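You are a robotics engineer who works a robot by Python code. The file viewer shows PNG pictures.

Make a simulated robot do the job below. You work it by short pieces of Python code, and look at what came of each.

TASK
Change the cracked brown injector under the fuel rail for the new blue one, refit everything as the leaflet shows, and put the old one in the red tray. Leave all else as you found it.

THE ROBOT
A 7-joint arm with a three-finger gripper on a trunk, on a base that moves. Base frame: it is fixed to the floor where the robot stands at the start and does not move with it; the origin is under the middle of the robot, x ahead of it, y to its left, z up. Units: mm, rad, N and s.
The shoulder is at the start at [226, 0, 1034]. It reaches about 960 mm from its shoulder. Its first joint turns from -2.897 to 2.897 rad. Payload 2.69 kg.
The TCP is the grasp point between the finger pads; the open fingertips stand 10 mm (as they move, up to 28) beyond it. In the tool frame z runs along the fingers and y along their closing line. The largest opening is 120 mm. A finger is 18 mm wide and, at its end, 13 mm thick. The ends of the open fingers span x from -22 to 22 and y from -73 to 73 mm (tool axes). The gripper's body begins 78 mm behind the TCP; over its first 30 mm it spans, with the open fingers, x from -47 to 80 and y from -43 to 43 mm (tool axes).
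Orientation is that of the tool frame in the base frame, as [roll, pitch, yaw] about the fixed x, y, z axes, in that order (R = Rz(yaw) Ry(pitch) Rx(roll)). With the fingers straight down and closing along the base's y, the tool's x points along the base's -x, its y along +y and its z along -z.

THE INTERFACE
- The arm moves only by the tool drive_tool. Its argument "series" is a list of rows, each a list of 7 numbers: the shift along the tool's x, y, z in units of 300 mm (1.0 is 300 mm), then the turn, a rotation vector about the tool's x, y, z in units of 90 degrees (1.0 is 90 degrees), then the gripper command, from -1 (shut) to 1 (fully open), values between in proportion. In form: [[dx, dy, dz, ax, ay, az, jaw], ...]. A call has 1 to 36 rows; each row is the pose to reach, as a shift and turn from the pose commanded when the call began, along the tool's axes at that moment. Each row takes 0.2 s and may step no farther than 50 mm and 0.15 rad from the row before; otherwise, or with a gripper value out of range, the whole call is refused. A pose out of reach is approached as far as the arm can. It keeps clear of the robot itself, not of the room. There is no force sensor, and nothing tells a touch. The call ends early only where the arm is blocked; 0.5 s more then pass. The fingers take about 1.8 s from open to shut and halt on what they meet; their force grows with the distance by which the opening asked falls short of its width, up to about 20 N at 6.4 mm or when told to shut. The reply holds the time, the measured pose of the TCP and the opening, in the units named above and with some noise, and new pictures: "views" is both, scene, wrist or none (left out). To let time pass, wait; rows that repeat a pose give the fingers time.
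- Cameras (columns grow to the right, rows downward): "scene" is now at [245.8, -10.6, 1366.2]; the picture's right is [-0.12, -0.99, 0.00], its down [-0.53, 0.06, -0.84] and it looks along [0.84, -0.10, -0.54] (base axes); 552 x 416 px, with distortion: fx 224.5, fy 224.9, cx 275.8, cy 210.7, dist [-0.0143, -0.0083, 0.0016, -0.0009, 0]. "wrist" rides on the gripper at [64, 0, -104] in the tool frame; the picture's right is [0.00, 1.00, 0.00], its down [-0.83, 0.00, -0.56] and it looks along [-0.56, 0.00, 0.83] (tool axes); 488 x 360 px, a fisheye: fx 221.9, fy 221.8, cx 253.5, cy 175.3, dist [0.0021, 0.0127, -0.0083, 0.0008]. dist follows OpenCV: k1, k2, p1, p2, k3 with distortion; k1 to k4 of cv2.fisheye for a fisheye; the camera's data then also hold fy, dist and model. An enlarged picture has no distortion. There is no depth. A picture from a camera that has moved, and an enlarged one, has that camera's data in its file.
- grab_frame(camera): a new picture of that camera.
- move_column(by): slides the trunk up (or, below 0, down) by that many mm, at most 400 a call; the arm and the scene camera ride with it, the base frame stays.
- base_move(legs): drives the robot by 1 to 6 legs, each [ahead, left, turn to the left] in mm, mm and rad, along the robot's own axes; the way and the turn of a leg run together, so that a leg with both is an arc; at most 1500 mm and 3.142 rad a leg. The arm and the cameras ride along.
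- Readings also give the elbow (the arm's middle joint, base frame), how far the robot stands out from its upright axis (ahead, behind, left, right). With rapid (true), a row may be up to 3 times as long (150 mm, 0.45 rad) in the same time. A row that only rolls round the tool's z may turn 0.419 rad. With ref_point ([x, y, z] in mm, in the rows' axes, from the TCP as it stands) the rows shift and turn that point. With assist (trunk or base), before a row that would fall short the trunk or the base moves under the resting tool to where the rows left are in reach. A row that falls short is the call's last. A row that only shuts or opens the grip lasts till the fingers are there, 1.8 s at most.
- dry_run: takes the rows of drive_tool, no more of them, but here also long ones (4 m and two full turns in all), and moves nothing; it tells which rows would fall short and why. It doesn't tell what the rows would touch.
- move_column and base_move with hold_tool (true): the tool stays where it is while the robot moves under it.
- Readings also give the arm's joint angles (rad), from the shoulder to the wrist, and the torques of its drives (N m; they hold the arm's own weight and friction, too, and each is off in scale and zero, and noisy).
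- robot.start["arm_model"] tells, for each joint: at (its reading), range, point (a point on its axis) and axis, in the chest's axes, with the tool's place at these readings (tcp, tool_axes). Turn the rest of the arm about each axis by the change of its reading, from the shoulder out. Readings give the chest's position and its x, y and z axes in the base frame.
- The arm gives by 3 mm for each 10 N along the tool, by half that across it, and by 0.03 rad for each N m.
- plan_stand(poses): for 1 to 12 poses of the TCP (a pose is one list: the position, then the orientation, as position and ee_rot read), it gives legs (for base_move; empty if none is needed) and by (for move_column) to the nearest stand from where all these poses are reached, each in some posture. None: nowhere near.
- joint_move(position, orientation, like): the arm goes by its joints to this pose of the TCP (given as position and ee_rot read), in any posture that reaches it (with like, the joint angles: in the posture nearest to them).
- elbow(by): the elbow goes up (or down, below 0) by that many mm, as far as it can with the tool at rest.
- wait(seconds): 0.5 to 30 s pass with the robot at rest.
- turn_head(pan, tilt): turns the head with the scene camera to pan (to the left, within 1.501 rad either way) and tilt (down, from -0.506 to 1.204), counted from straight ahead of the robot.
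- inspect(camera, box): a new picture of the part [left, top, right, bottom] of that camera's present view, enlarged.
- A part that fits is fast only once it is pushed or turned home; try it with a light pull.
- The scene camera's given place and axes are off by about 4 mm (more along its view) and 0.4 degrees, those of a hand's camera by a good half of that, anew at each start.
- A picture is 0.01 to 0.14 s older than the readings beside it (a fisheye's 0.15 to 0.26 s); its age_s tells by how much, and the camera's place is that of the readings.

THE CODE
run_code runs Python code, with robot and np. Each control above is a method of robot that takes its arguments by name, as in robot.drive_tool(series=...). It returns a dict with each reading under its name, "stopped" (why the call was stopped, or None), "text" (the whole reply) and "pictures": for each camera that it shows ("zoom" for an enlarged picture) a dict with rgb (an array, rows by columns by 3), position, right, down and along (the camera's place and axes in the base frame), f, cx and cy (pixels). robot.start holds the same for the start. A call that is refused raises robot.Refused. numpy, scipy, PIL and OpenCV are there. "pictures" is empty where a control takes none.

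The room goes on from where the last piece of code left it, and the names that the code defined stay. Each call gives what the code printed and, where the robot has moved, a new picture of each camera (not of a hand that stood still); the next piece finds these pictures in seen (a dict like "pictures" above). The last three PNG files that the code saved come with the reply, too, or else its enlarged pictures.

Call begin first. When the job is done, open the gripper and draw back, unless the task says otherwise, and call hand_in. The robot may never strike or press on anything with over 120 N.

Request:
begin()

```text
The code runs in /workdir/runs/start0.
clock: 0.0
position: [416.2, -250.8, 1069.8]
ee_rot: [-3.141, 0.001, -3.141]
grip_width: 120.0
joint angles: [-0.335, 2.016, 0.977, 2.11, -2.271, -1.785, -1.991]
joint torques: [-0.25, 10.48, -8.28, -4.78, -0.08, 0.02, 0.0]
elbow: [535.4, 76.4, 1207.3]
trunk travel left (down, up): [-611.0, 2.0]
robot x, y, heading: [4.5, -2.1, -0.0]
stands out: [612.0, 306.0, 306.0, 333.0]
chest position: [126.8, -0.2, 1034.0]
chest axes: [[1.0, 0.0, 0.0], [0.0, 1.0, 0.0], [0.0, 0.0, 1.0]]
head pan, tilt: [-0.117, 0.567]
at 0 s; pictures: scene, wrist
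```

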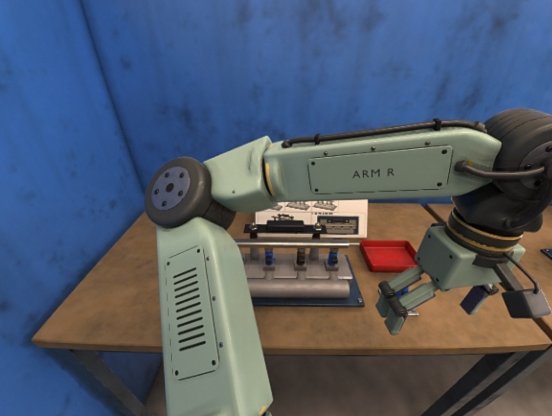

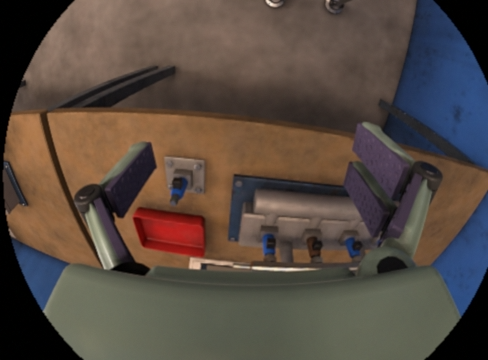

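```python
import json
print({k:(v if k!='pictures' else list(v)) for k,v in robot.start.items() if k!='text'})
for c,p in robot.start['pictures'].items():
    print(c,{k:v for k,v in p.items() if k!='rgb'})
r=robot.inspect(camera='scene',box=[230,185,380,315])
r=robot.inspect(camera='wrist',box=[130,130,380,290])
```

```text
{'stopped': None, 'clock': 0.0, 'position': [416.2, -250.8, 1069.8], 'ee_rot': [-3.141, 0.001, -3.141], 'grip_width': 120.0, 'joint angles': [-0.335, 2.016, 0.977, 2.11, -2.271, -1.785, -1.991], 'joint torques': [-0.25, 10.48, -8.28, -4.78, -0.08, 0.02, 0.0], 'elbow': [535.4, 76.4, 1207.3], 'trunk travel left (down, up)': [-611.0, 2.0], 'robot x, y, heading': [4.5, -2.1, -0.0], 'stands out': [612.0, 306.0, 306.0, 333.0], 'chest position': [126.8, -0.2, 1034.0], 'chest axes': [[1.0, 0.0, 0.0], [0.0, 1.0, 0.0], [0.0, 0.0, 1.0]], 'head pan, tilt': [-0.117, 0.567], 'pictures': ['scene', 'wrist'], 'arm_model': {'at': [-0.33545, 2.01603, 0.97704, 2.1108, -2.2698, -1.78477, -1.9916], 'range': [[-2.86234, 2.86234], [-1.15192, 2.16421], [-2.56563, 2.56563], [0.03491, 2.56563], [-2.86234, 2.86234], [-2.00713, 2.00713], [-3.00197, 3.00197]], 'point': [[100.0, 0.0, 100.0], [100.0, 0.0, 0.0], [192.0, 32.1, 46.5], [408.4, 76.6, 172.9], [389.0, -32.9, 219.4], [291.2, -251.2, 271.3], [291.3, -251.2, 201.3]], 'axis': [[0.0, 0.0, -1.0], [0.3292, -0.9442, 0.0], [0.8522, 0.2971, 0.4307], [0.5213, -0.4108, -0.748], [-0.3993, -0.892, 0.2116], [-0.9127, 0.4085, -0.0002], [0.0005, 0.0005, -1.0]], 'slides': [False, False, False, False, False, False, False], 'tcp': [291.3, -251.1, 35.9], 'tool_axes': [[-1.0, 0.0001, -0.0005], [0.0001, 1.0, 0.0005], [0.0005, 0.0005, -1.0]]}}
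scene {'position': array([ 245.8,  -10.6, 1366.2]), 'right': array([-0.117 , -0.9931,  0.    ]), 'down': array([-0.533 ,  0.0628, -0.8438]), 'along': array([ 0.838 , -0.0987, -0.5367]), 'f': 224.5, 'cx': 275.8, 'cy': 210.7, 'fy': 224.9, 'dist': array([-0.0143, -0.0083,  0.0016, -0.0009,  0.    ]), 'model': 'radial', 'age_s': 0.022}
wrist {'position': array([ 353.6, -251.3, 1173.1]), 'right': array([-0.0048,  1.    ,  0.0016]), 'down': array([0.8306, 0.0031, 0.5568]), 'along': array([ 0.5568,  0.004 , -0.8306]), 'f': 221.9, 'cx': 253.5, 'cy': 175.3, 'fy': 221.8, 'dist': array([ 0.0021,  0.0127, -0.0083,  0.0008]), 'model': 'fisheye', 'age_s': 0.239}
at 0 s; pictures: 002_zoom.png, 003_zoom.png
```

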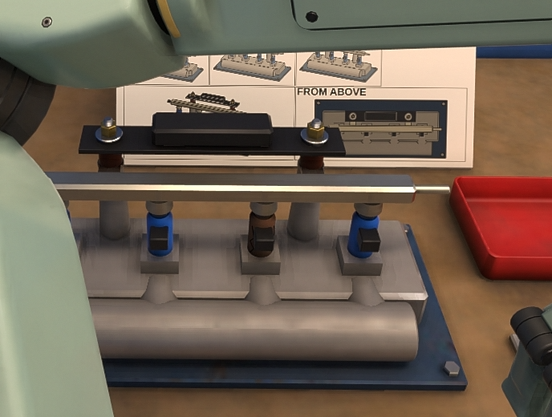

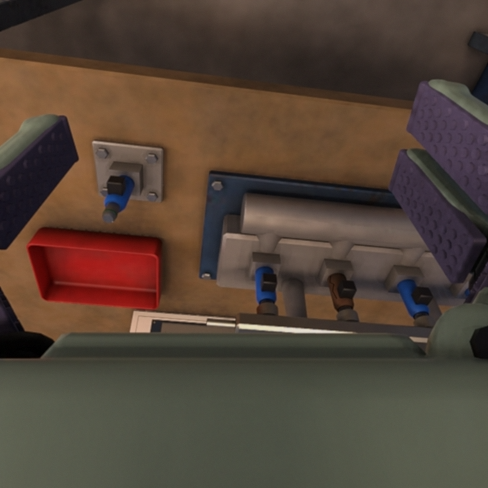

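```python
import numpy as np, cv2, time
from scipy.spatial.transform import Rotation as Rot
from PIL import Image
np.set_printoptions(precision=3,suppress=True,linewidth=160)
def ray(p,u,v):
    m=p.get('model',None)
    f=p['f'];fy=p.get('fy',f)
    K=np.array([[f,0,p['cx']],[0,fy,p['cy']],[0,0,1.]])
    pt=np.array([[[u,v]]],float)
    if m=='fisheye':
        x,y=cv2.fisheye.undistortPoints(pt,K,np.array(p['dist'],float).reshape(4,1))[0,0]
    elif m=='radial':
        x,y=cv2.undistortPoints(pt,K,np.array(p['dist'],float))[0,0]
    else:
        x,y=(u-p['cx'])/f,(v-p['cy'])/fy
    d=np.array(p['right'])*x+np.array(p['down'])*y+np.array(p['along'])
    return np.array(p['position'],float),d/np.linalg.norm(d)
def proj(p,X):
    X=np.atleast_2d(np.array(X,float))-np.array(p['position'])
    c=np.stack([X@np.array(p['right']),X@np.array(p['down']),X@np.array(p['along'])],1)
    m=p.get('model',None);f=p['f'];fy=p.get('fy',f)
    K=np.array([[f,0,p['cx']],[0,fy,p['cy']],[0,0,1.]])
    if m=='fisheye':
        return cv2.fisheye.projectPoints(c.reshape(-1,1,3),np.zeros(3),np.zeros(3),K,np.array(p['dist'],float))[0].reshape(-1,2)
    if m=='radial':
        return cv2.projectPoints(c,np.zeros(3),np.zeros(3),K,np.array(p['dist'],float))[0].reshape(-1,2)
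    return np.stack([c[:,0]/c[:,2]*f+p['cx'],c[:,1]/c[:,2]*fy+p['cy']],1)
def tri(*obs):
    A=np.zeros((3,3));b=np.zeros(3);rs=[]
    for p,u,v in obs:
        o,d=ray(p,u,v);M=np.eye(3)-np.outer(d,d);A+=M;b+=M@o;rs.append((o,M))
    X=np.linalg.solve(A,b)
    return X,np.array([np.linalg.norm(M@(X-o)) for o,M in rs])
def onz(p,u,v,z):
    o,d=ray(p,u,v);return o+d*(z-o[2])/d[2]
def onx(p,u,v,x):
    o,d=ray(p,u,v);return o+d*(x-o[0])/d[0]
def ony(p,u,v,y):
    o,d=ray(p,u,v);return o+d*(y-o[1])/d[1]
s0=robot.start['pictures']['scene'];w0=robot.start['pictures']['wrist']
print('bolt',tri((s0,357,301),(w0,238,184)))
print('brown',tri((s0,301,259),(w0,314,243)))
print('tray',tri((s0,371,270),(w0,204,217)))
print({k:v for k,v in r['pictures']['zoom'].items() if k!='rgb'})
print(r.keys())
```

```text
bolt (array([ 606.023, -279.446,  824.802]), array([1.264, 1.264]))
brown (array([ 689.65 , -133.292,  912.518]), array([3.737, 3.737]))
tray (array([ 687.046, -355.899,  842.684]), array([3.787, 3.787]))
{'position': array([ 353.6, -251.3, 1173.1]), 'right': array([-0.005,  1.   ,  0.002]), 'down': array([0.831, 0.003, 0.557]), 'along': array([ 0.557,  0.004, -0.831]), 'f': 347.3, 'cx': 240.1, 'cy': 172.0, 'age_s': 0.239}
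dict_keys(['stopped', 'text', '1.57 times; it has an f, cx and cy of its own', 'pictures'])
at 0 s; pictures: none, as the robot has not moved
```

```python
class S: pass
st=S()
def upd(r):
    st.r=r
    if 'position' in r:
        st.p=np.array(r['position'],float); st.R=Rot.from_euler('xyz',r['ee_rot']).as_matrix(); st.w=r['grip_width']
    return r
upd(robot.start)
st.cp=st.p.copy(); st.cR=st.R.copy(); st.jaw=1.0
def sync():
    st.cp=st.p.copy(); st.cR=st.R.copy()
def jawv(w): return float(np.clip(w/60-1,-1,1))
def rep(r):
    print('t',r.get('clock'),'p',r['position'],'rot',r['ee_rot'],'w',r['grip_width'],'stop',r['stopped'],'| err',np.round(st.p-st.cp,1),np.round(Rot.from_matrix(st.R@st.cR.T).as_rotvec(),3))
def mkrows(wps):
    rows=[]
    for p,R,j in wps:
        d=st.cR.T@(np.array(p)-st.cp)/300
        a=Rot.from_matrix(st.cR.T@R).as_rotvec()/(np.pi/2)
        rows.append([*map(float,d),*map(float,a),float(j)])
    return rows
def run(wps,views='none',quiet=False,**kw):
    r=None
    for i in range(0,len(wps),36):
        ch=wps[i:i+36]
        r=robot.drive_tool(series=mkrows(ch),views=views if i+36>=len(wps) else 'none',**kw) if views!='none' and i+36>=len(wps) else robot.drive_tool(series=mkrows(ch),**kw)
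        upd(r)
        st.cp=np.array(ch[-1][0],float);st.cR=ch[-1][1].copy();st.jaw=ch[-1][2]
        if r['stopped']:
            rep(r);print(r['text']);sync();return r
    if not quiet: rep(r)
    return r
def line(p=None,R=None,jaw=None,step=40,astep=0.12,p0=None,R0=None):
    p0=st.cp if p0 is None else p0; R0=st.cR if R0 is None else R0
    p=p0 if p is None else np.array(p,float);R=R0 if R is None else R
    j=st.jaw if jaw is None else jaw
    rv=Rot.from_matrix(R0.T@R).as_rotvec()
    n=int(max(1,np.ceil(np.linalg.norm(p-p0)/step),np.ceil(np.linalg.norm(rv)/astep)))
    return [(p0+(p-p0)*k/n,R0@Rot.from_rotvec(rv*k/n).as_matrix(),j) for k in range(1,n+1)]
def go(p=None,R=None,jaw=None,step=40,astep=0.12,**kw):
    return run(line(p,R,jaw,step,astep),**kw)
def grip(w,**kw):
    return run([(st.cp,st.cR,jawv(w))]*2,**kw)
def dry(p=None,R=None):
    r=robot.dry_run(series=mkrows(line(p,R))[:36]);print(r['text']);return r
RD=np.diag([-1.,1,-1])
def Rz(a): return Rot.from_euler('z',a,degrees=True).as_matrix()
def Ry(a): return Rot.from_euler('y',a,degrees=True).as_matrix()
def Rx(a): return Rot.from_euler('x',a,degrees=True).as_matrix()
dry([400,-520,1090],RD)
r=go([400,-520,1090],RD)
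print(r['text'])
```

```text
every row is in reach
t 1.9 p [399.6, -519.5, 1088.8] rot [3.134, -0.003, -3.141] w 120.0 stop None | err [-0.4  0.5 -1.2] [0.008 0.003 0.001]
clock: 1.9
position: [399.6, -519.5, 1088.8]
ee_rot: [3.134, -0.003, -3.141]
grip_width: 120.0
joint angles: [0.531, 2.047, 1.384, 1.267, -1.991, -1.876, -1.908]
joint torques: [-0.37, 18.24, -9.45, -2.4, 0.06, 0.03, -0.07]
elbow: [480.7, -191.1, 1205.7]
joints allow a turn about the tool's z of: [4.887, -1.047]
trunk travel left (down, up): [-611.0, 2.0]
robot x, y, heading: [4.5, -2.1, -0.0]
stands out: [554.0, 306.0, 306.0, 602.0]
chest position: [126.7, 0.0, 1034.1]
chest axes: [[1.0, 0.0001, 0.0001], [-0.0001, 1.0, -0.0003], [-0.0001, 0.0003, 1.0]]
head pan, tilt: [-0.117, 0.567]
at 2 s; pictures: scene, wrist
```

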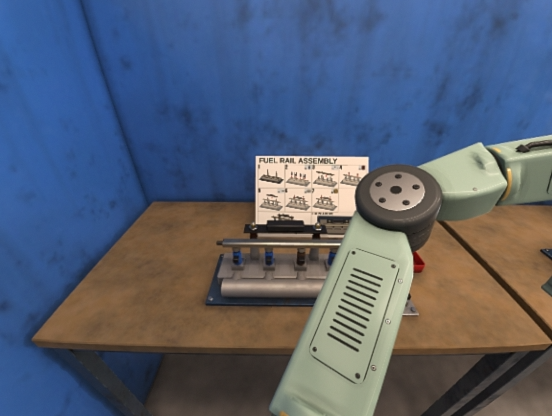

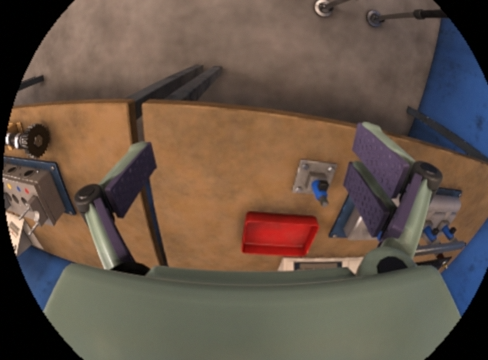

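```python
r=upd(robot.elbow(by=-150));print(r['text'])
r=robot.inspect(camera='scene',box=[250,150,375,240])
r=robot.inspect(camera='scene',box=[200,200,380,320])
```

```text
clock: 2.8
position: [400.0, -520.0, 1088.9]
ee_rot: [-3.141, 0.0, 3.141]
grip_width: 120.0
joint angles: [0.569, 1.909, 1.201, 1.271, -1.813, -2.007, -1.958]
joint torques: [0.1, 19.32, -8.88, -0.79, -0.15, 0.0, 0.06]
elbow: [490.9, -210.3, 1164.5]
out of reach, approached as far as the arm can: row 1
trunk travel left (down, up): [-611.0, 2.0]
robot x, y, heading: [4.5, -2.1, -0.0]
stands out: [556.0, 306.0, 306.0, 602.0]
chest position: [125.9, 0.7, 1033.0]
chest axes: [[1.0, 0.0, 0.0], [0.0, 1.0, 0.0], [0.0, 0.0, 1.0]]
head pan, tilt: [-0.117, 0.567]
at 3 s; pictures: scene, wrist, 008_zoom.png, 009_zoom.png
```

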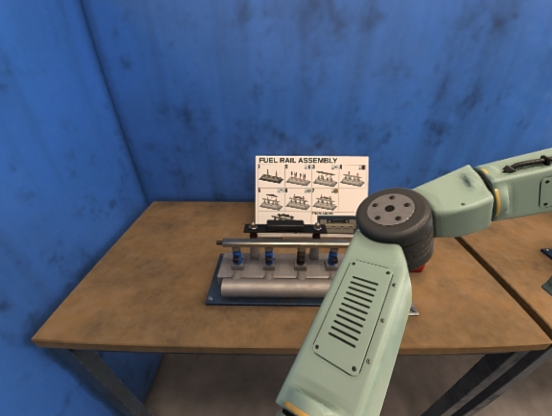

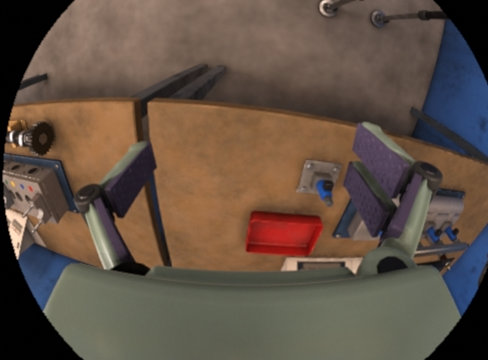

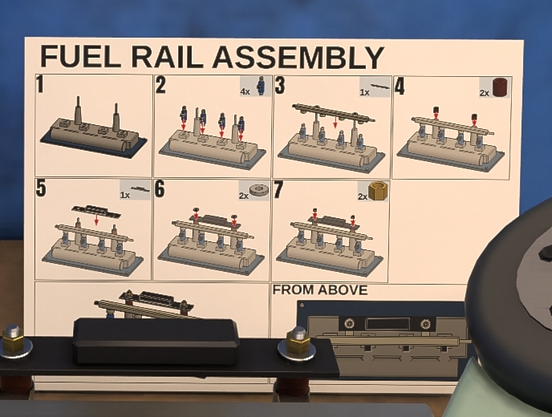

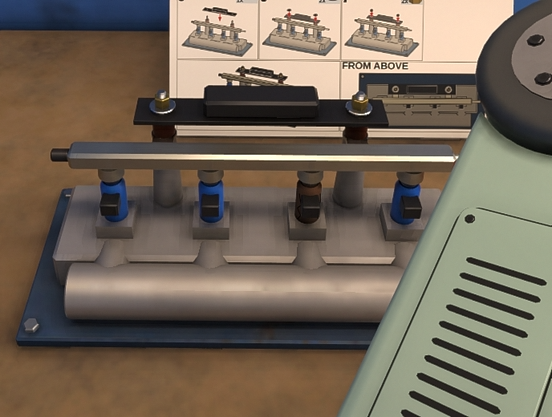

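```python
def zoom(cam,box,name=None,scale=2):
    r=robot.inspect(camera=cam,box=[int(b) for b in box]);p=r['pictures']['zoom']
    if name:
        im=Image.fromarray(p['rgb']);im=im.resize((im.width*scale,im.height*scale),Image.BICUBIC);im.save(name+'.png')
    return p
a=zoom('scene',[254,160,314,212],'a')
b=zoom('scene',[308,160,372,212],'b')
c=zoom('scene',[254,200,364,245],'c')
```

```text
at 3 s; pictures: a.png, b.png, c.png
```

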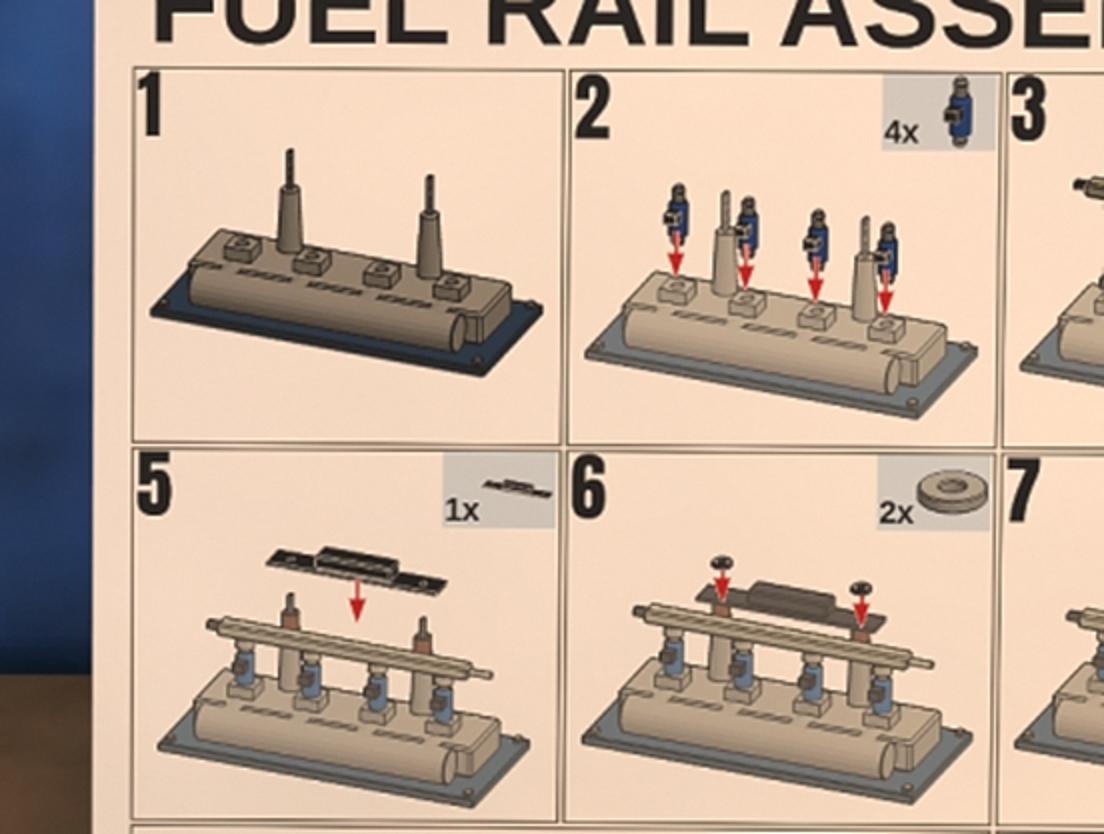

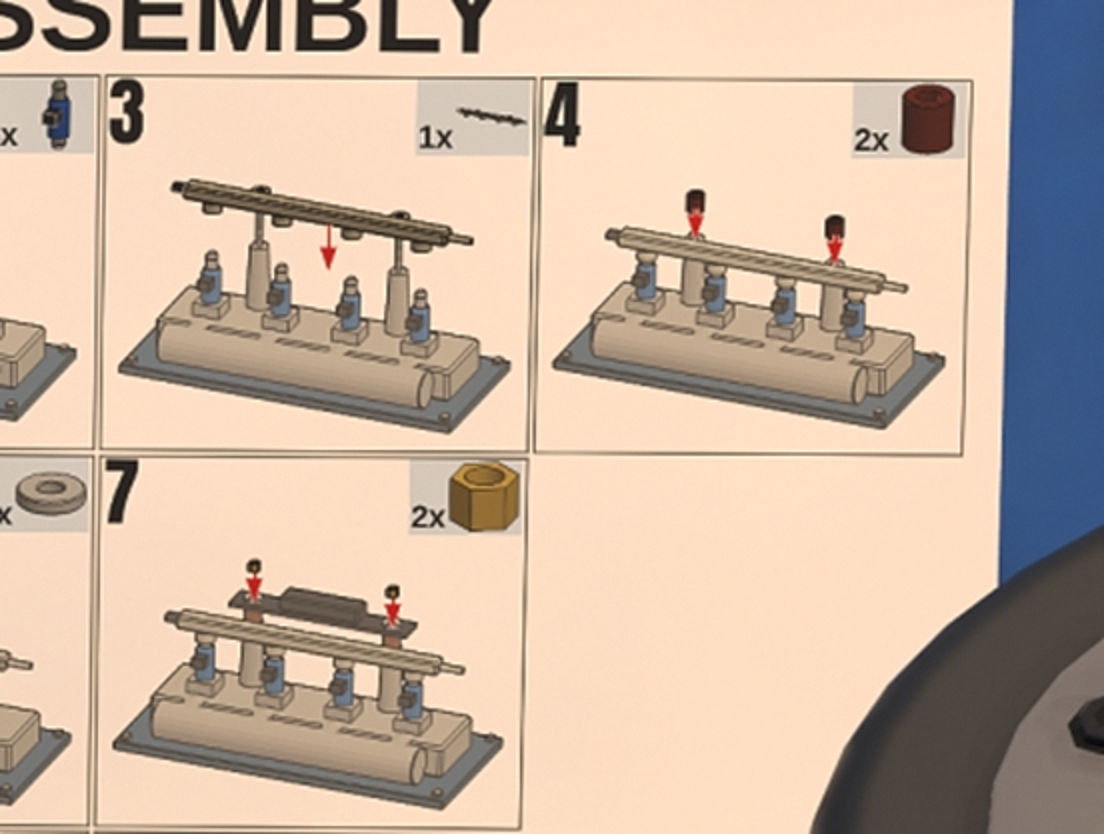

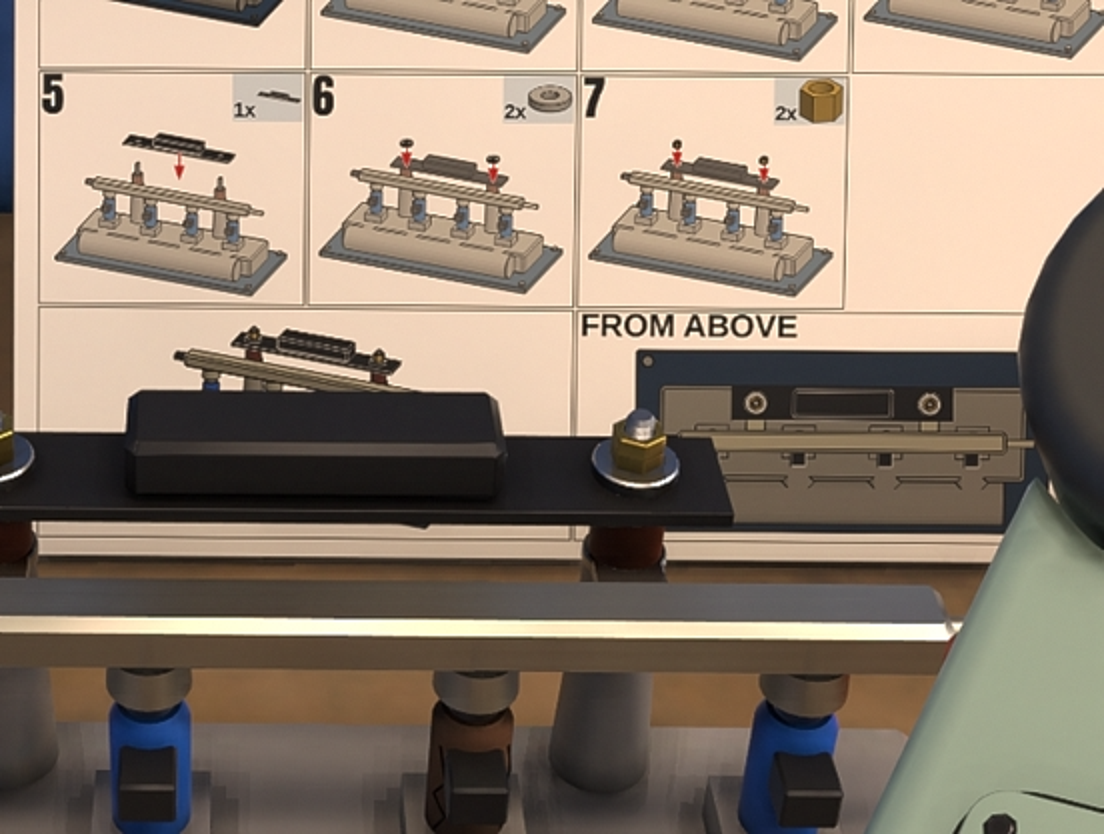

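```python
s1=seen['scene'];w1=seen['wrist']
for n,(u,v) in dict(leafBL=(255,228),tFL=(33,341),tBL=(153,202),tFR=(550,346),tBR=(421,205),plFL=(206,303),plFR=(364,305)).items(): print(n,onz(s1,u,v,815))
x=onz(s1,255,228,815)[0]
print(onx(s1,256,156,x+30),onx(s1,369,157,x+30))
print(onx(c,641*0.5,415*0.5,730), onx(c,641*0.5,415*0.5,750))
r=robot.turn_head(pan=-0.7,tilt=0.6);upd(r)
```

```text
leafBL [984.9   -12.331 815.   ]
tFL [587.916 546.901 815.   ]
tBL [1254.897  474.755  815.   ]
tFR [ 420.314 -705.909  815.   ]
tBR [1075.404 -811.436  815.   ]
plFL [654.101 136.655 815.   ]
plFR [ 596.024 -297.342  815.   ]
[1014.9    -31.303 1105.059] [1014.9   -453.646 1085.43 ]
[ 730.    -184.01  1009.089] [ 750.    -191.174  994.372]
at 4 s; pictures: scene, wrist
```

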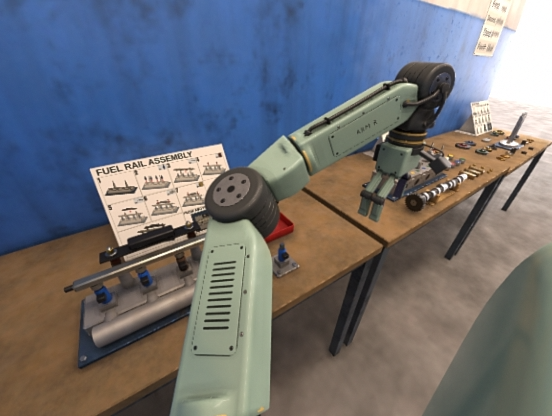

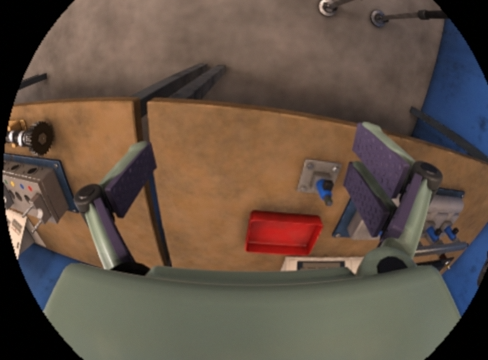

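```python
upd(robot.turn_head(pan=-0.117,tilt=0.62))
R0=Rz(-7.6)@RD
go([500,-330,1100],R0)
dry([690,-110,1090],R0)
r=go([690,-110,1090],R0);print(r['text'])
```

```text
t 7.3 p [500.5, -330.8, 1099.2] rot [-3.139, 0.0, 3.012] w 120.0 stop None | err [ 0.5 -0.8 -0.8] [-0.003  0.     0.003]
every row is in reach
t 9.4 p [690.9, -108.0, 1091.3] rot [-3.14, -0.002, 3.009] w 120.0 stop None | err [0.9 2.  1.3] [-0.001  0.002  0.   ]
clock: 9.4
position: [690.9, -108.0, 1091.3]
ee_rot: [-3.14, -0.002, 3.009]
grip_width: 120.0
joint angles: [-0.632, 1.953, 1.166, 1.562, -1.983, -1.95, -0.958]
joint torques: [-0.08, 16.26, -9.83, -1.97, 0.09, -0.05, -0.09]
elbow: [509.7, 168.2, 1181.4]
joints allow a turn about the tool's z of: [3.84, -2.094]
trunk travel left (down, up): [-611.0, 2.0]
robot x, y, heading: [4.5, -2.1, -0.0]
stands out: [741.0, 306.0, 306.0, 306.0]
chest position: [126.0, -0.2, 1033.6]
chest axes: [[1.0, -0.0001, 0.0], [0.0001, 1.0, 0.0001], [0.0, -0.0001, 1.0]]
head pan, tilt: [-0.119, 0.62]
at 9 s; pictures: scene, wrist
```

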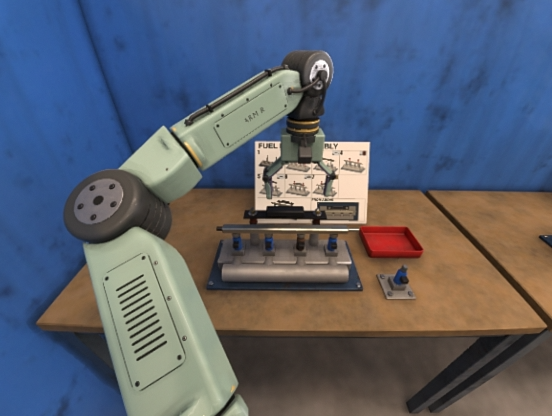

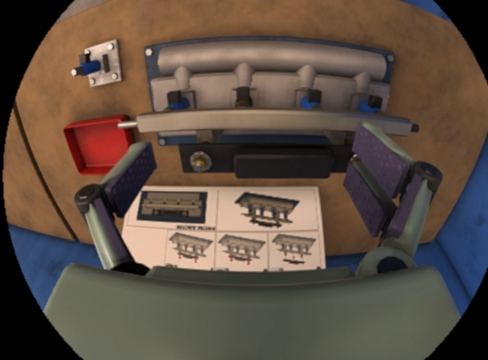

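```python
s2=seen['scene'];w2=seen['wrist']
A1=zoom('wrist',[130,60,290,200],'a')
A2=zoom('wrist',[125,180,325,245],'b')
A3=zoom('scene',[350,215,440,305],'c')
```

```text
at 9 s; pictures: a.png, b.png, c.png
```

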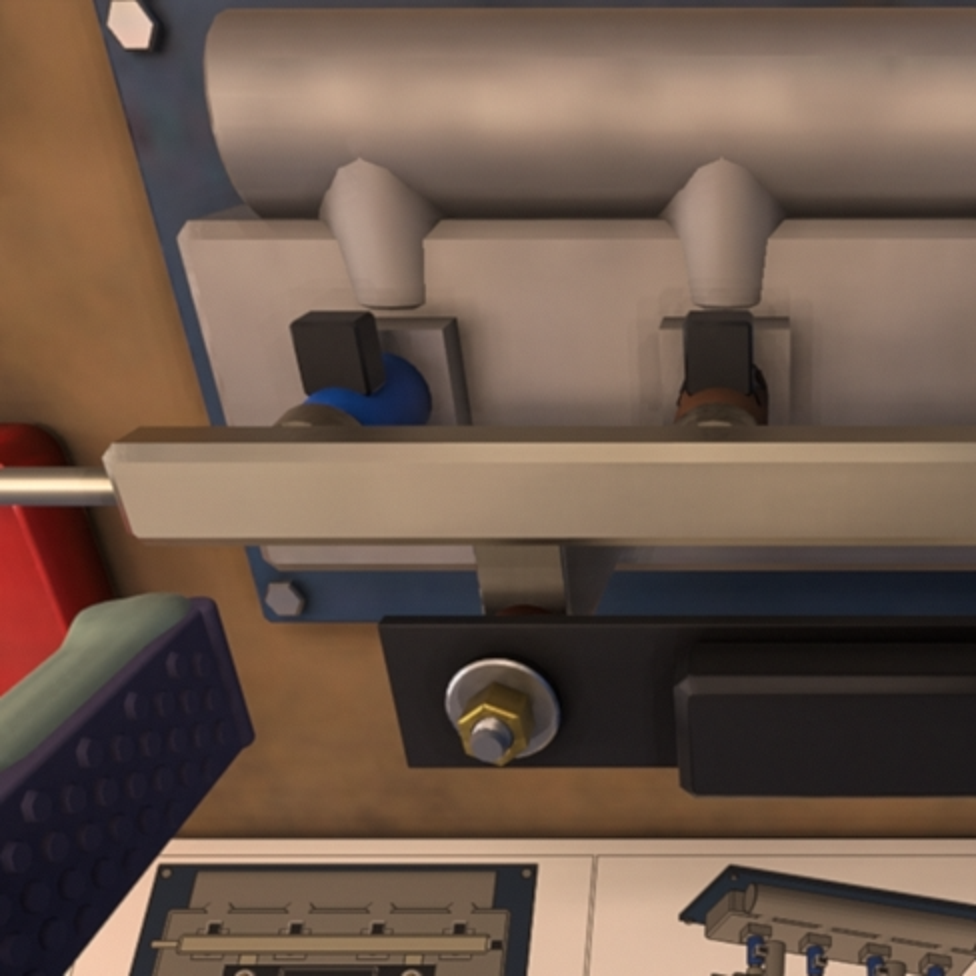

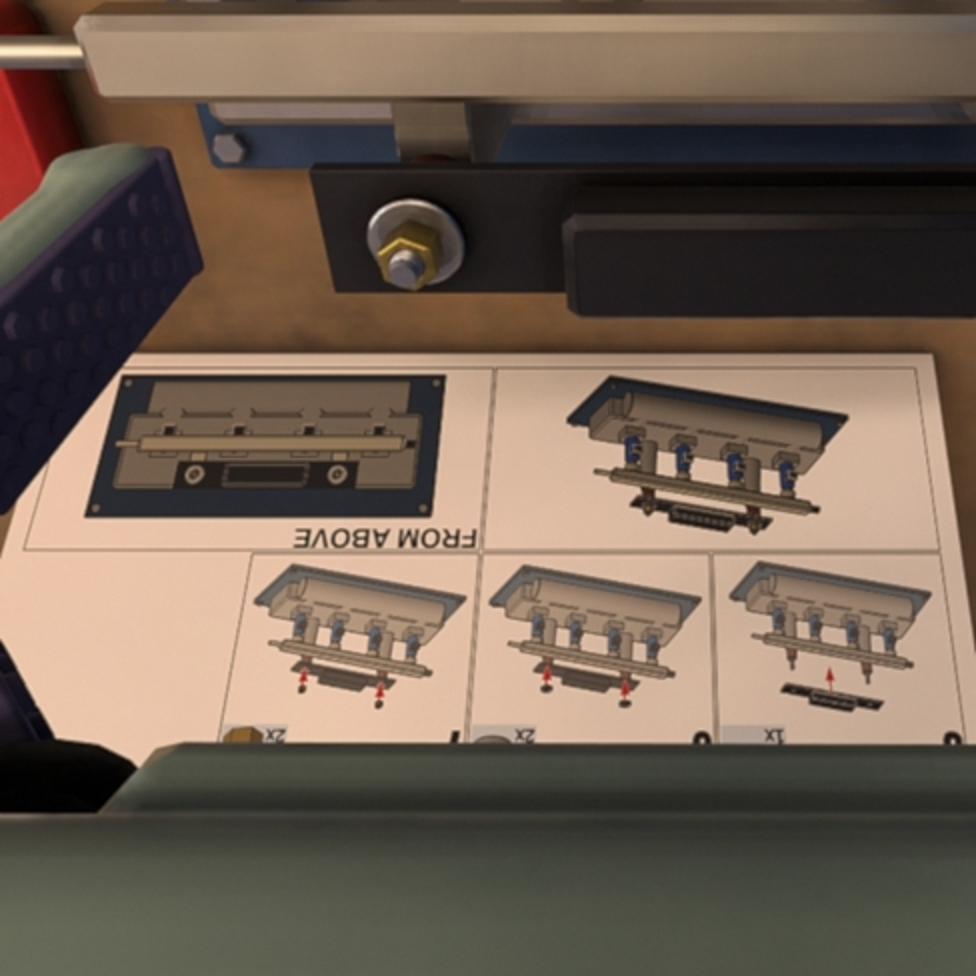

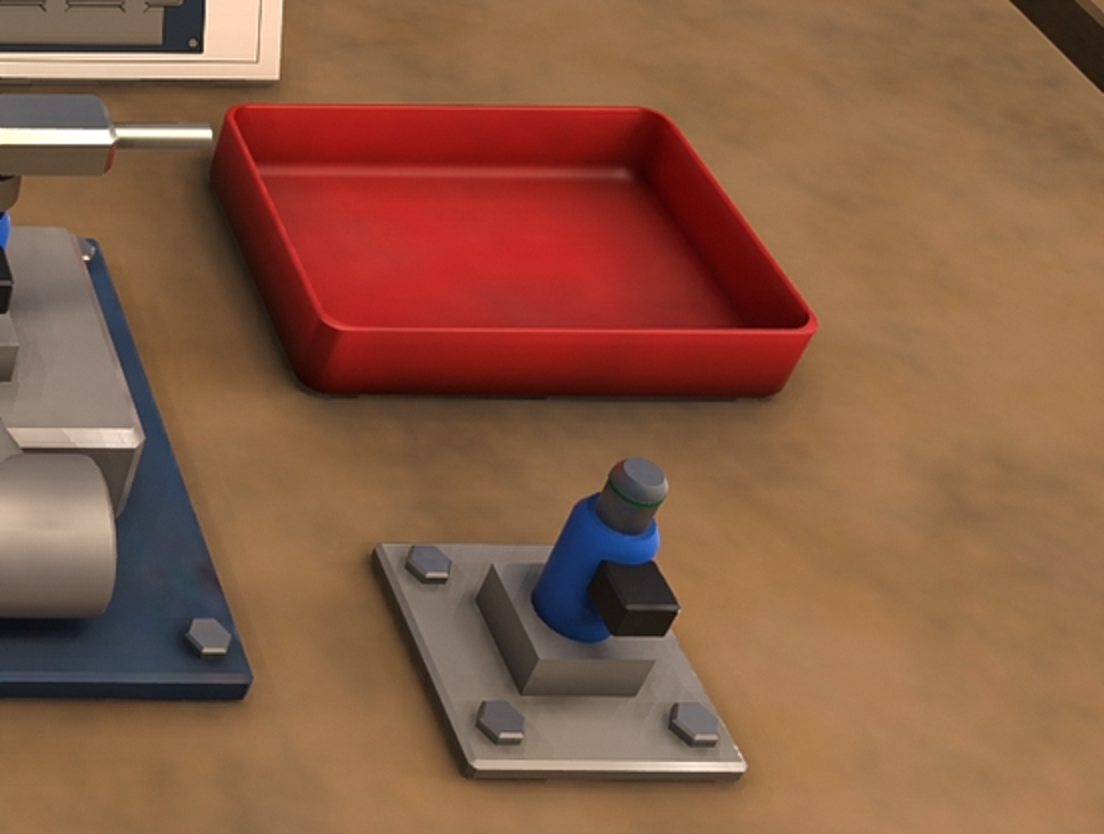

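```python
grip(16)
B1=zoom('wrist',[190,110,320,260],'a')
B2=zoom('scene',[270,140,340,210],'b')
print(st.r['text'])
```

```text
t 11.1 p [691.1, -111.2, 1090.9] rot [-3.141, -0.002, 3.009] w 15.6 stop None | err [ 1.1 -1.2  0.9] [-0.     0.002  0.   ]
clock: 11.1
position: [691.1, -111.2, 1090.9]
ee_rot: [-3.141, -0.002, 3.009]
grip_width: 15.6
joint angles: [-0.628, 1.953, 1.164, 1.562, -1.981, -1.95, -0.96]
joint torques: [-0.51, 16.01, -9.5, -2.1, -0.01, 0.07, 0.0]
elbow: [508.4, 167.3, 1177.1]
joints allow a turn about the tool's z of: [3.84, -2.094]
trunk travel left (down, up): [-611.0, 2.0]
robot x, y, heading: [4.5, -2.1, -0.0]
stands out: [740.0, 306.0, 306.0, 306.0]
chest position: [126.0, -0.1, 1033.6]
chest axes: [[1.0, 0.0, 0.0], [0.0, 1.0, 0.0], [0.0, 0.0, 1.0]]
head pan, tilt: [-0.119, 0.62]
at 11 s; pictures: scene, wrist, a.png, b.png
```

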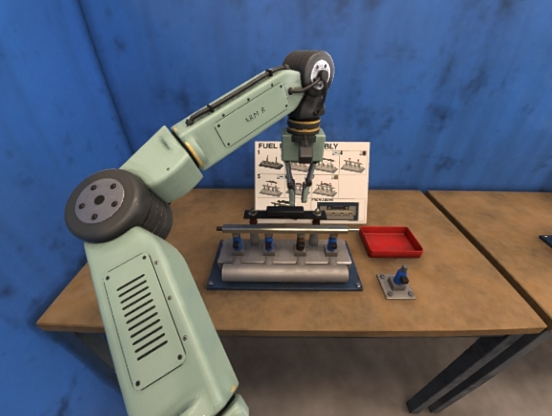

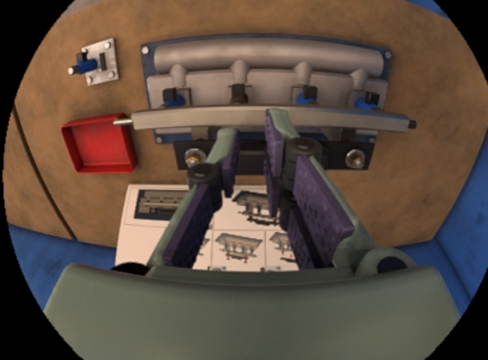

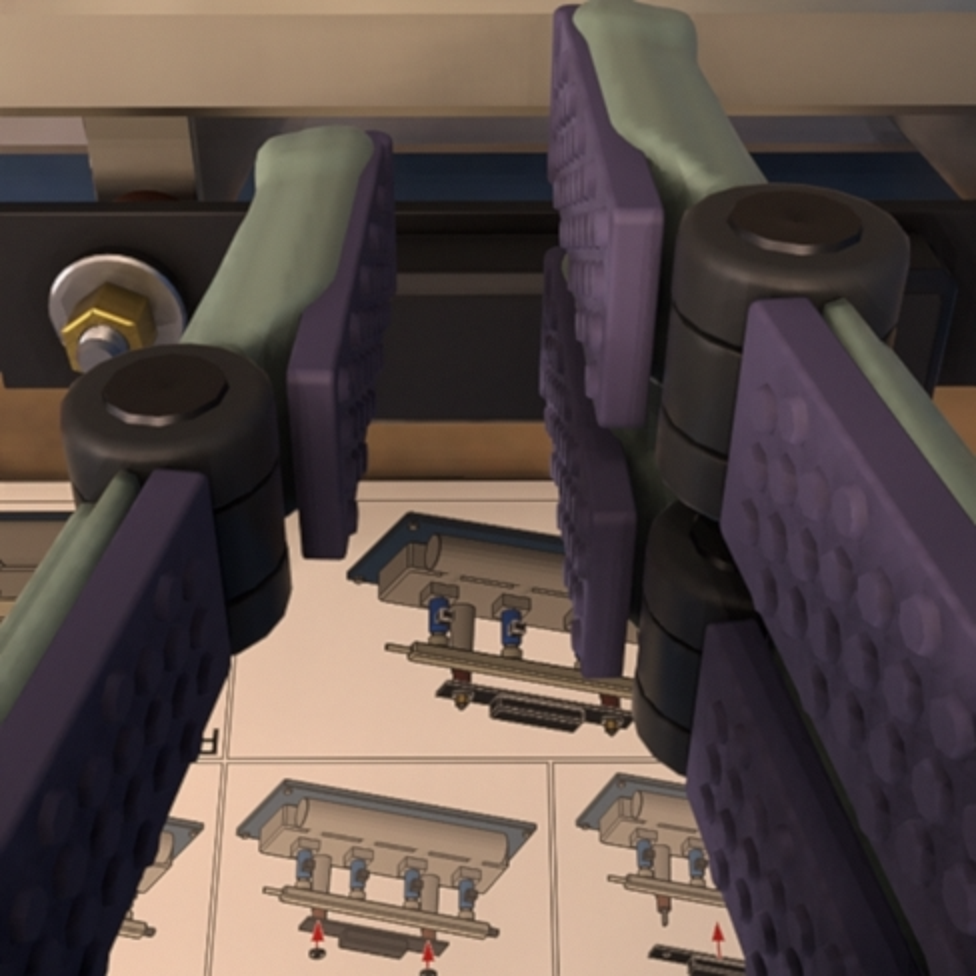

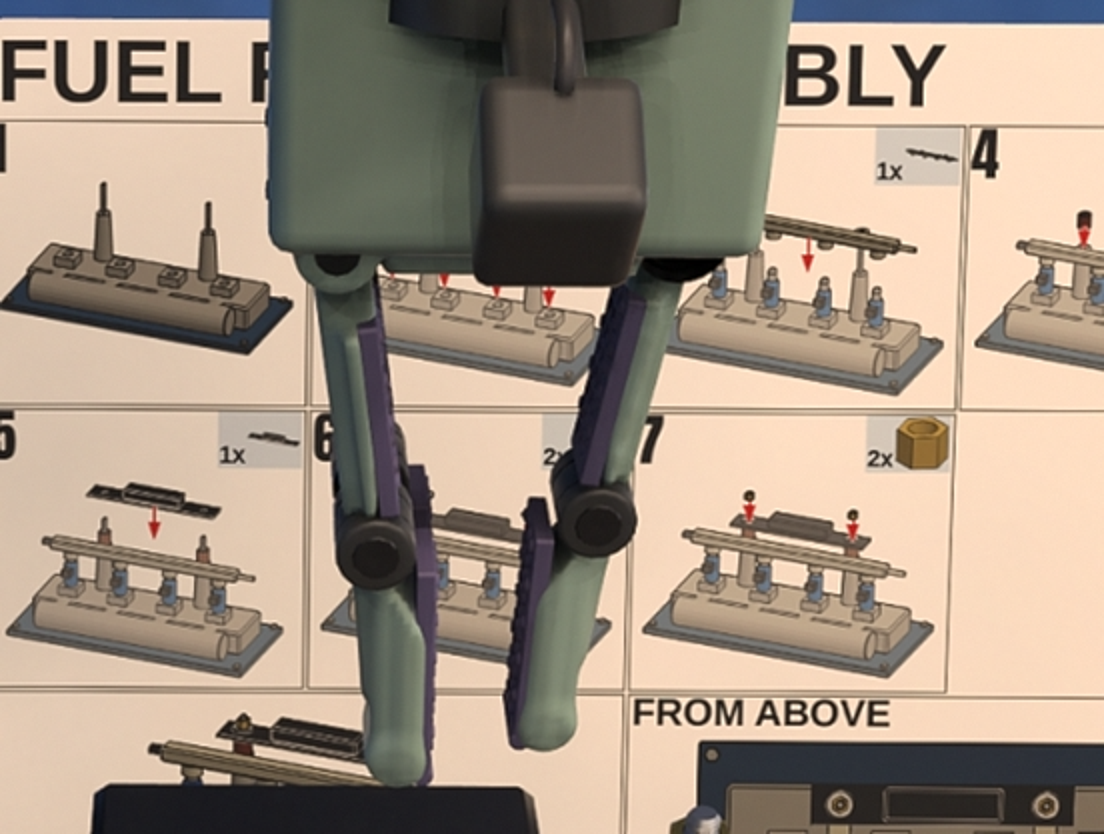

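```python
def totool(p,P=None,R=None):
    P=st.p if P is None else P;R=st.R if R is None else R
    q=dict(p);q['position']=R.T@(np.array(p['position'])-P)
    for k in('right','down','along'): q[k]=R.T@np.array(p[k])
    return q
q=totool(B1);print({k:v for k,v in q.items() if k!='rgb'})
for n,(u,v),x in [('th tip near',(390,135),9),('th tip far',(395,275),-9),('th base near',(335,372),9),('th base far',(345,555),-9),('n tip near',(555,10),22),('n tip far',(548,165),4),('n base near',(617,208),22),('n base far',(600,425),4),('f tip near',(548,252),-4),('f tip far',(540,390),-22),('f base near',(590,512),-4),('f base far',(580,675),-22)]:
    print(n,onx(q,u/2,v/2,x))
q2=totool(B2)
print(ony(q2,430/2,785/2,8),onx(q2,430/2,785/2,22),onx(q2,515/2,748/2,9))
print(tri((q,555/2,10/2),(q2,430/2,785/2)),tri((q,390/2,135/2),(q2,515/2,748/2)))
for i in range(5):
    r=robot.wait(seconds=0.5);print(r['position'],r['ee_rot'],r['grip_width'])
```

```text
{'position': array([  64.768,   -0.097, -103.171]), 'right': array([0.003, 1.   , 0.   ]), 'down': array([-0.831,  0.002, -0.556]), 'along': array([-0.556,  0.001,  0.831]), 'f': 671.0, 'cx': 238.5, 'cy': 209.8, 'age_s': 0.22}
th tip near [ 9.    -9.466 36.15 ]
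th tip far [-9.    -9.56  37.707]
th base near [  9.    -11.148 -13.094]
th base far [ -9.    -11.232 -13.85 ]
n tip near [22.     8.239 38.503]
n tip far [ 4.     8.137 39.787]
n base near [ 22.     10.522 -10.628]
n base far [  4.     10.027 -13.069]
f tip near [-4.     8.133 33.84 ]
f tip far [-22.      7.712  32.98 ]
f base near [ -4.      9.533 -14.218]
f base far [-22.      9.464 -15.016]
[ 86.977   8.    -17.798] [22.     2.277 26.301] [  9.    -15.464  25.999]
(array([27.362,  5.023, 22.176]), array([2.283, 2.283])) (array([ 15.019, -11.59 ,  21.886]), array([3.098, 3.098]))
[691.1, -111.2, 1090.9] [-3.141, -0.002, 3.009] 15.6
[691.1, -111.2, 1090.9] [-3.141, -0.002, 3.009] 15.6
[691.1, -111.2, 1090.9] [-3.141, -0.002, 3.009] 15.6
[691.1, -111.2, 1090.9] [-3.141, -0.002, 3.009] 15.6
[691.1, -111.2, 1090.9] [-3.141, -0.002, 3.009] 15.6
at 14 s; pictures: scene, wrist
```

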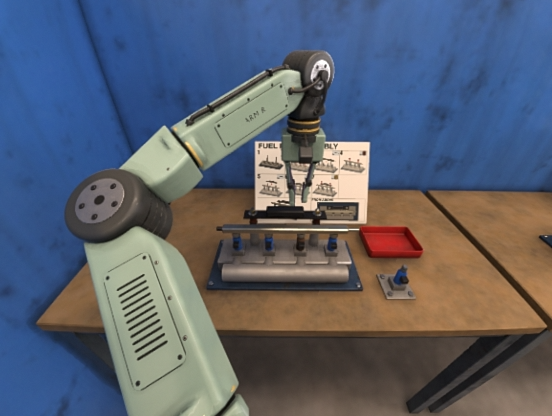

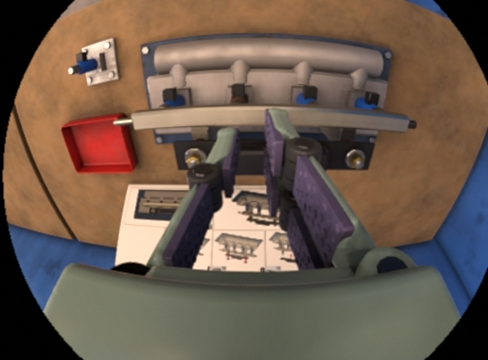

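```python
C1=zoom('wrist',[165,130,225,190],'a')
C2=zoom('wrist',[325,130,385,190],'b')
C3=zoom('scene',[240,190,330,250],'c')
for p in (C1,C2,C3): print({k:v for k,v in p.items() if k!='rgb'},p['rgb'].shape)
```

```text
{'position': array([ 627.1, -102.7, 1194.2]), 'right': array([ 0.129,  0.992, -0.001]), 'down': array([ 0.825, -0.107,  0.554]), 'along': array([ 0.55 , -0.072, -0.832]), 'f': 1638.8, 'cx': 699.8, 'cy': 366.1, 'age_s': 0.231} (488, 488, 3)
{'position': array([ 627.1, -102.7, 1194.2]), 'right': array([ 0.129,  0.992, -0.001]), 'down': array([ 0.825, -0.107,  0.554]), 'along': array([ 0.55 , -0.072, -0.832]), 'f': 1402.7, 'cx': -469.3, 'cy': 356.2, 'age_s': 0.231} (488, 488, 3)
{'position': array([ 244.2,  -10.5, 1360.6]), 'right': array([-0.118, -0.993,  0.   ]), 'down': array([-0.577,  0.069, -0.814]), 'along': array([ 0.808, -0.096, -0.581]), 'f': 1374.9, 'cx': 219.4, 'cy': 152.0, 'age_s': 0.013} (417, 552, 3)
at 14 s; pictures: a.png, b.png, c.png
```

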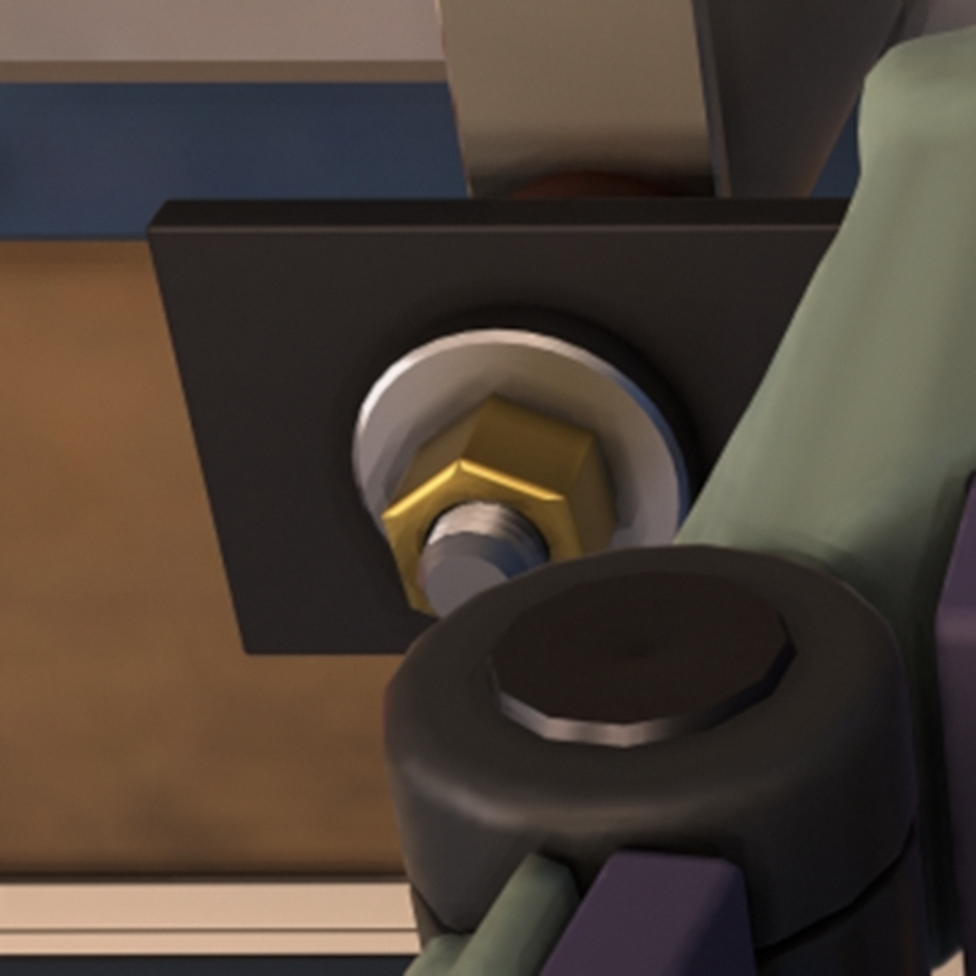

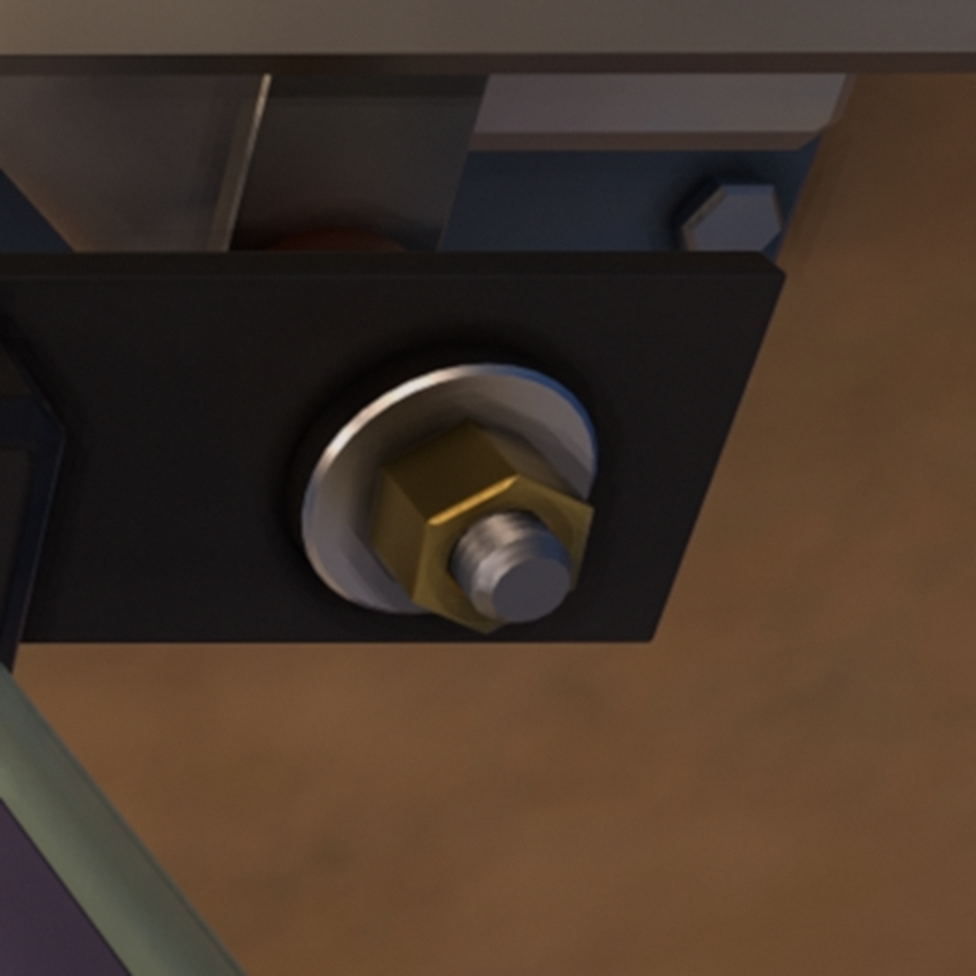

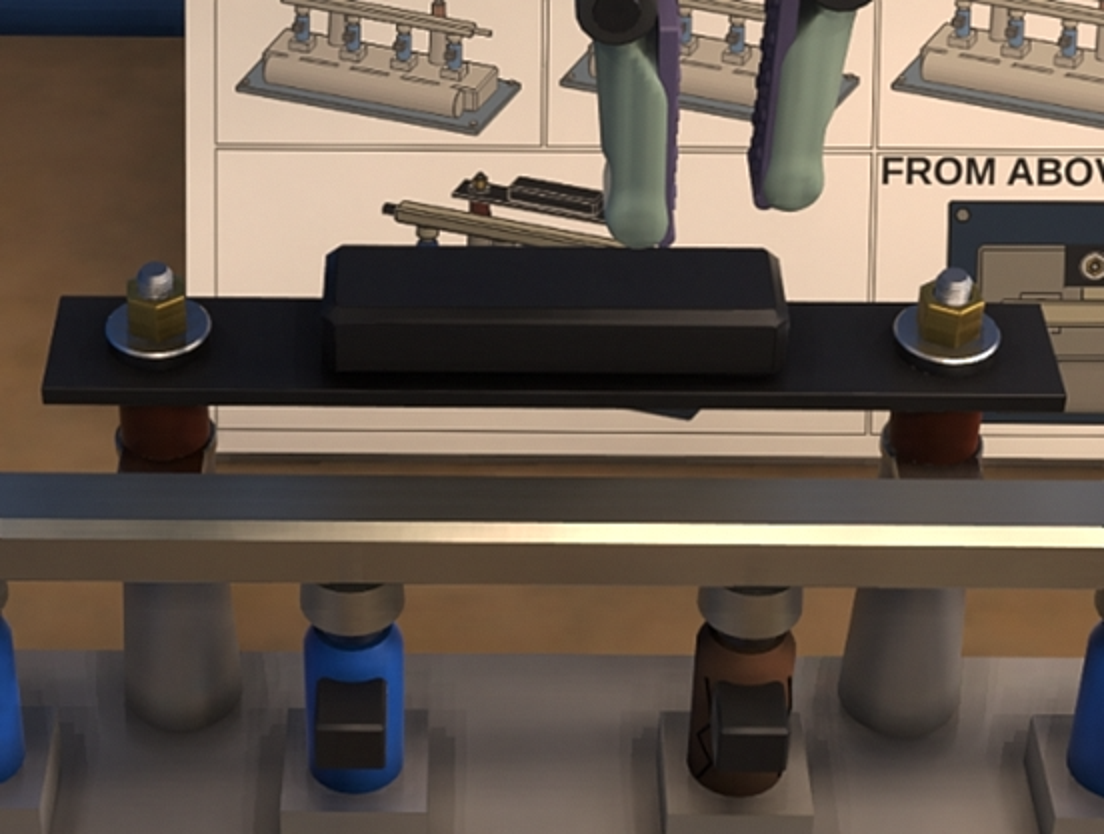

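```python
def T2(*obs): return tri(*[(p,u/2-0.25,v/2-0.25) for p,u,v in obs])
SR,e=T2((C1,464,588),(C3,954,275));print(SR,e)
SL,e=T2((C2,531,591),(C3,153,270));print(SL,e,np.linalg.norm(SL-SR),np.degrees(np.arctan2(*(SL-SR)[:2])))
print(T2((C1,148,234),(C3,1065,396)),T2((C1,244,654),(C3,1041,305)))
print(T2((C2,786,274),(C3,42,390)),T2((C2,654,640),(C3,62,296)))
```

```text
[ 730.709 -181.611 1008.241] [2.599 2.599]
[ 751.221   -6.378 1010.97 ] [0.289 0.289] 176.4512934486189 6.676600306202618
(array([ 712.689, -204.617,  985.543]), array([2.678, 2.678])) (array([ 747.107, -209.366,  985.597]), array([2.863, 2.863]))
(array([737.927,  20.018, 989.884]), array([0.373, 0.373])) (array([770.735,  15.04 , 991.783]), array([0.139, 0.139]))
at 14 s; pictures: none, as the robot has not moved
```

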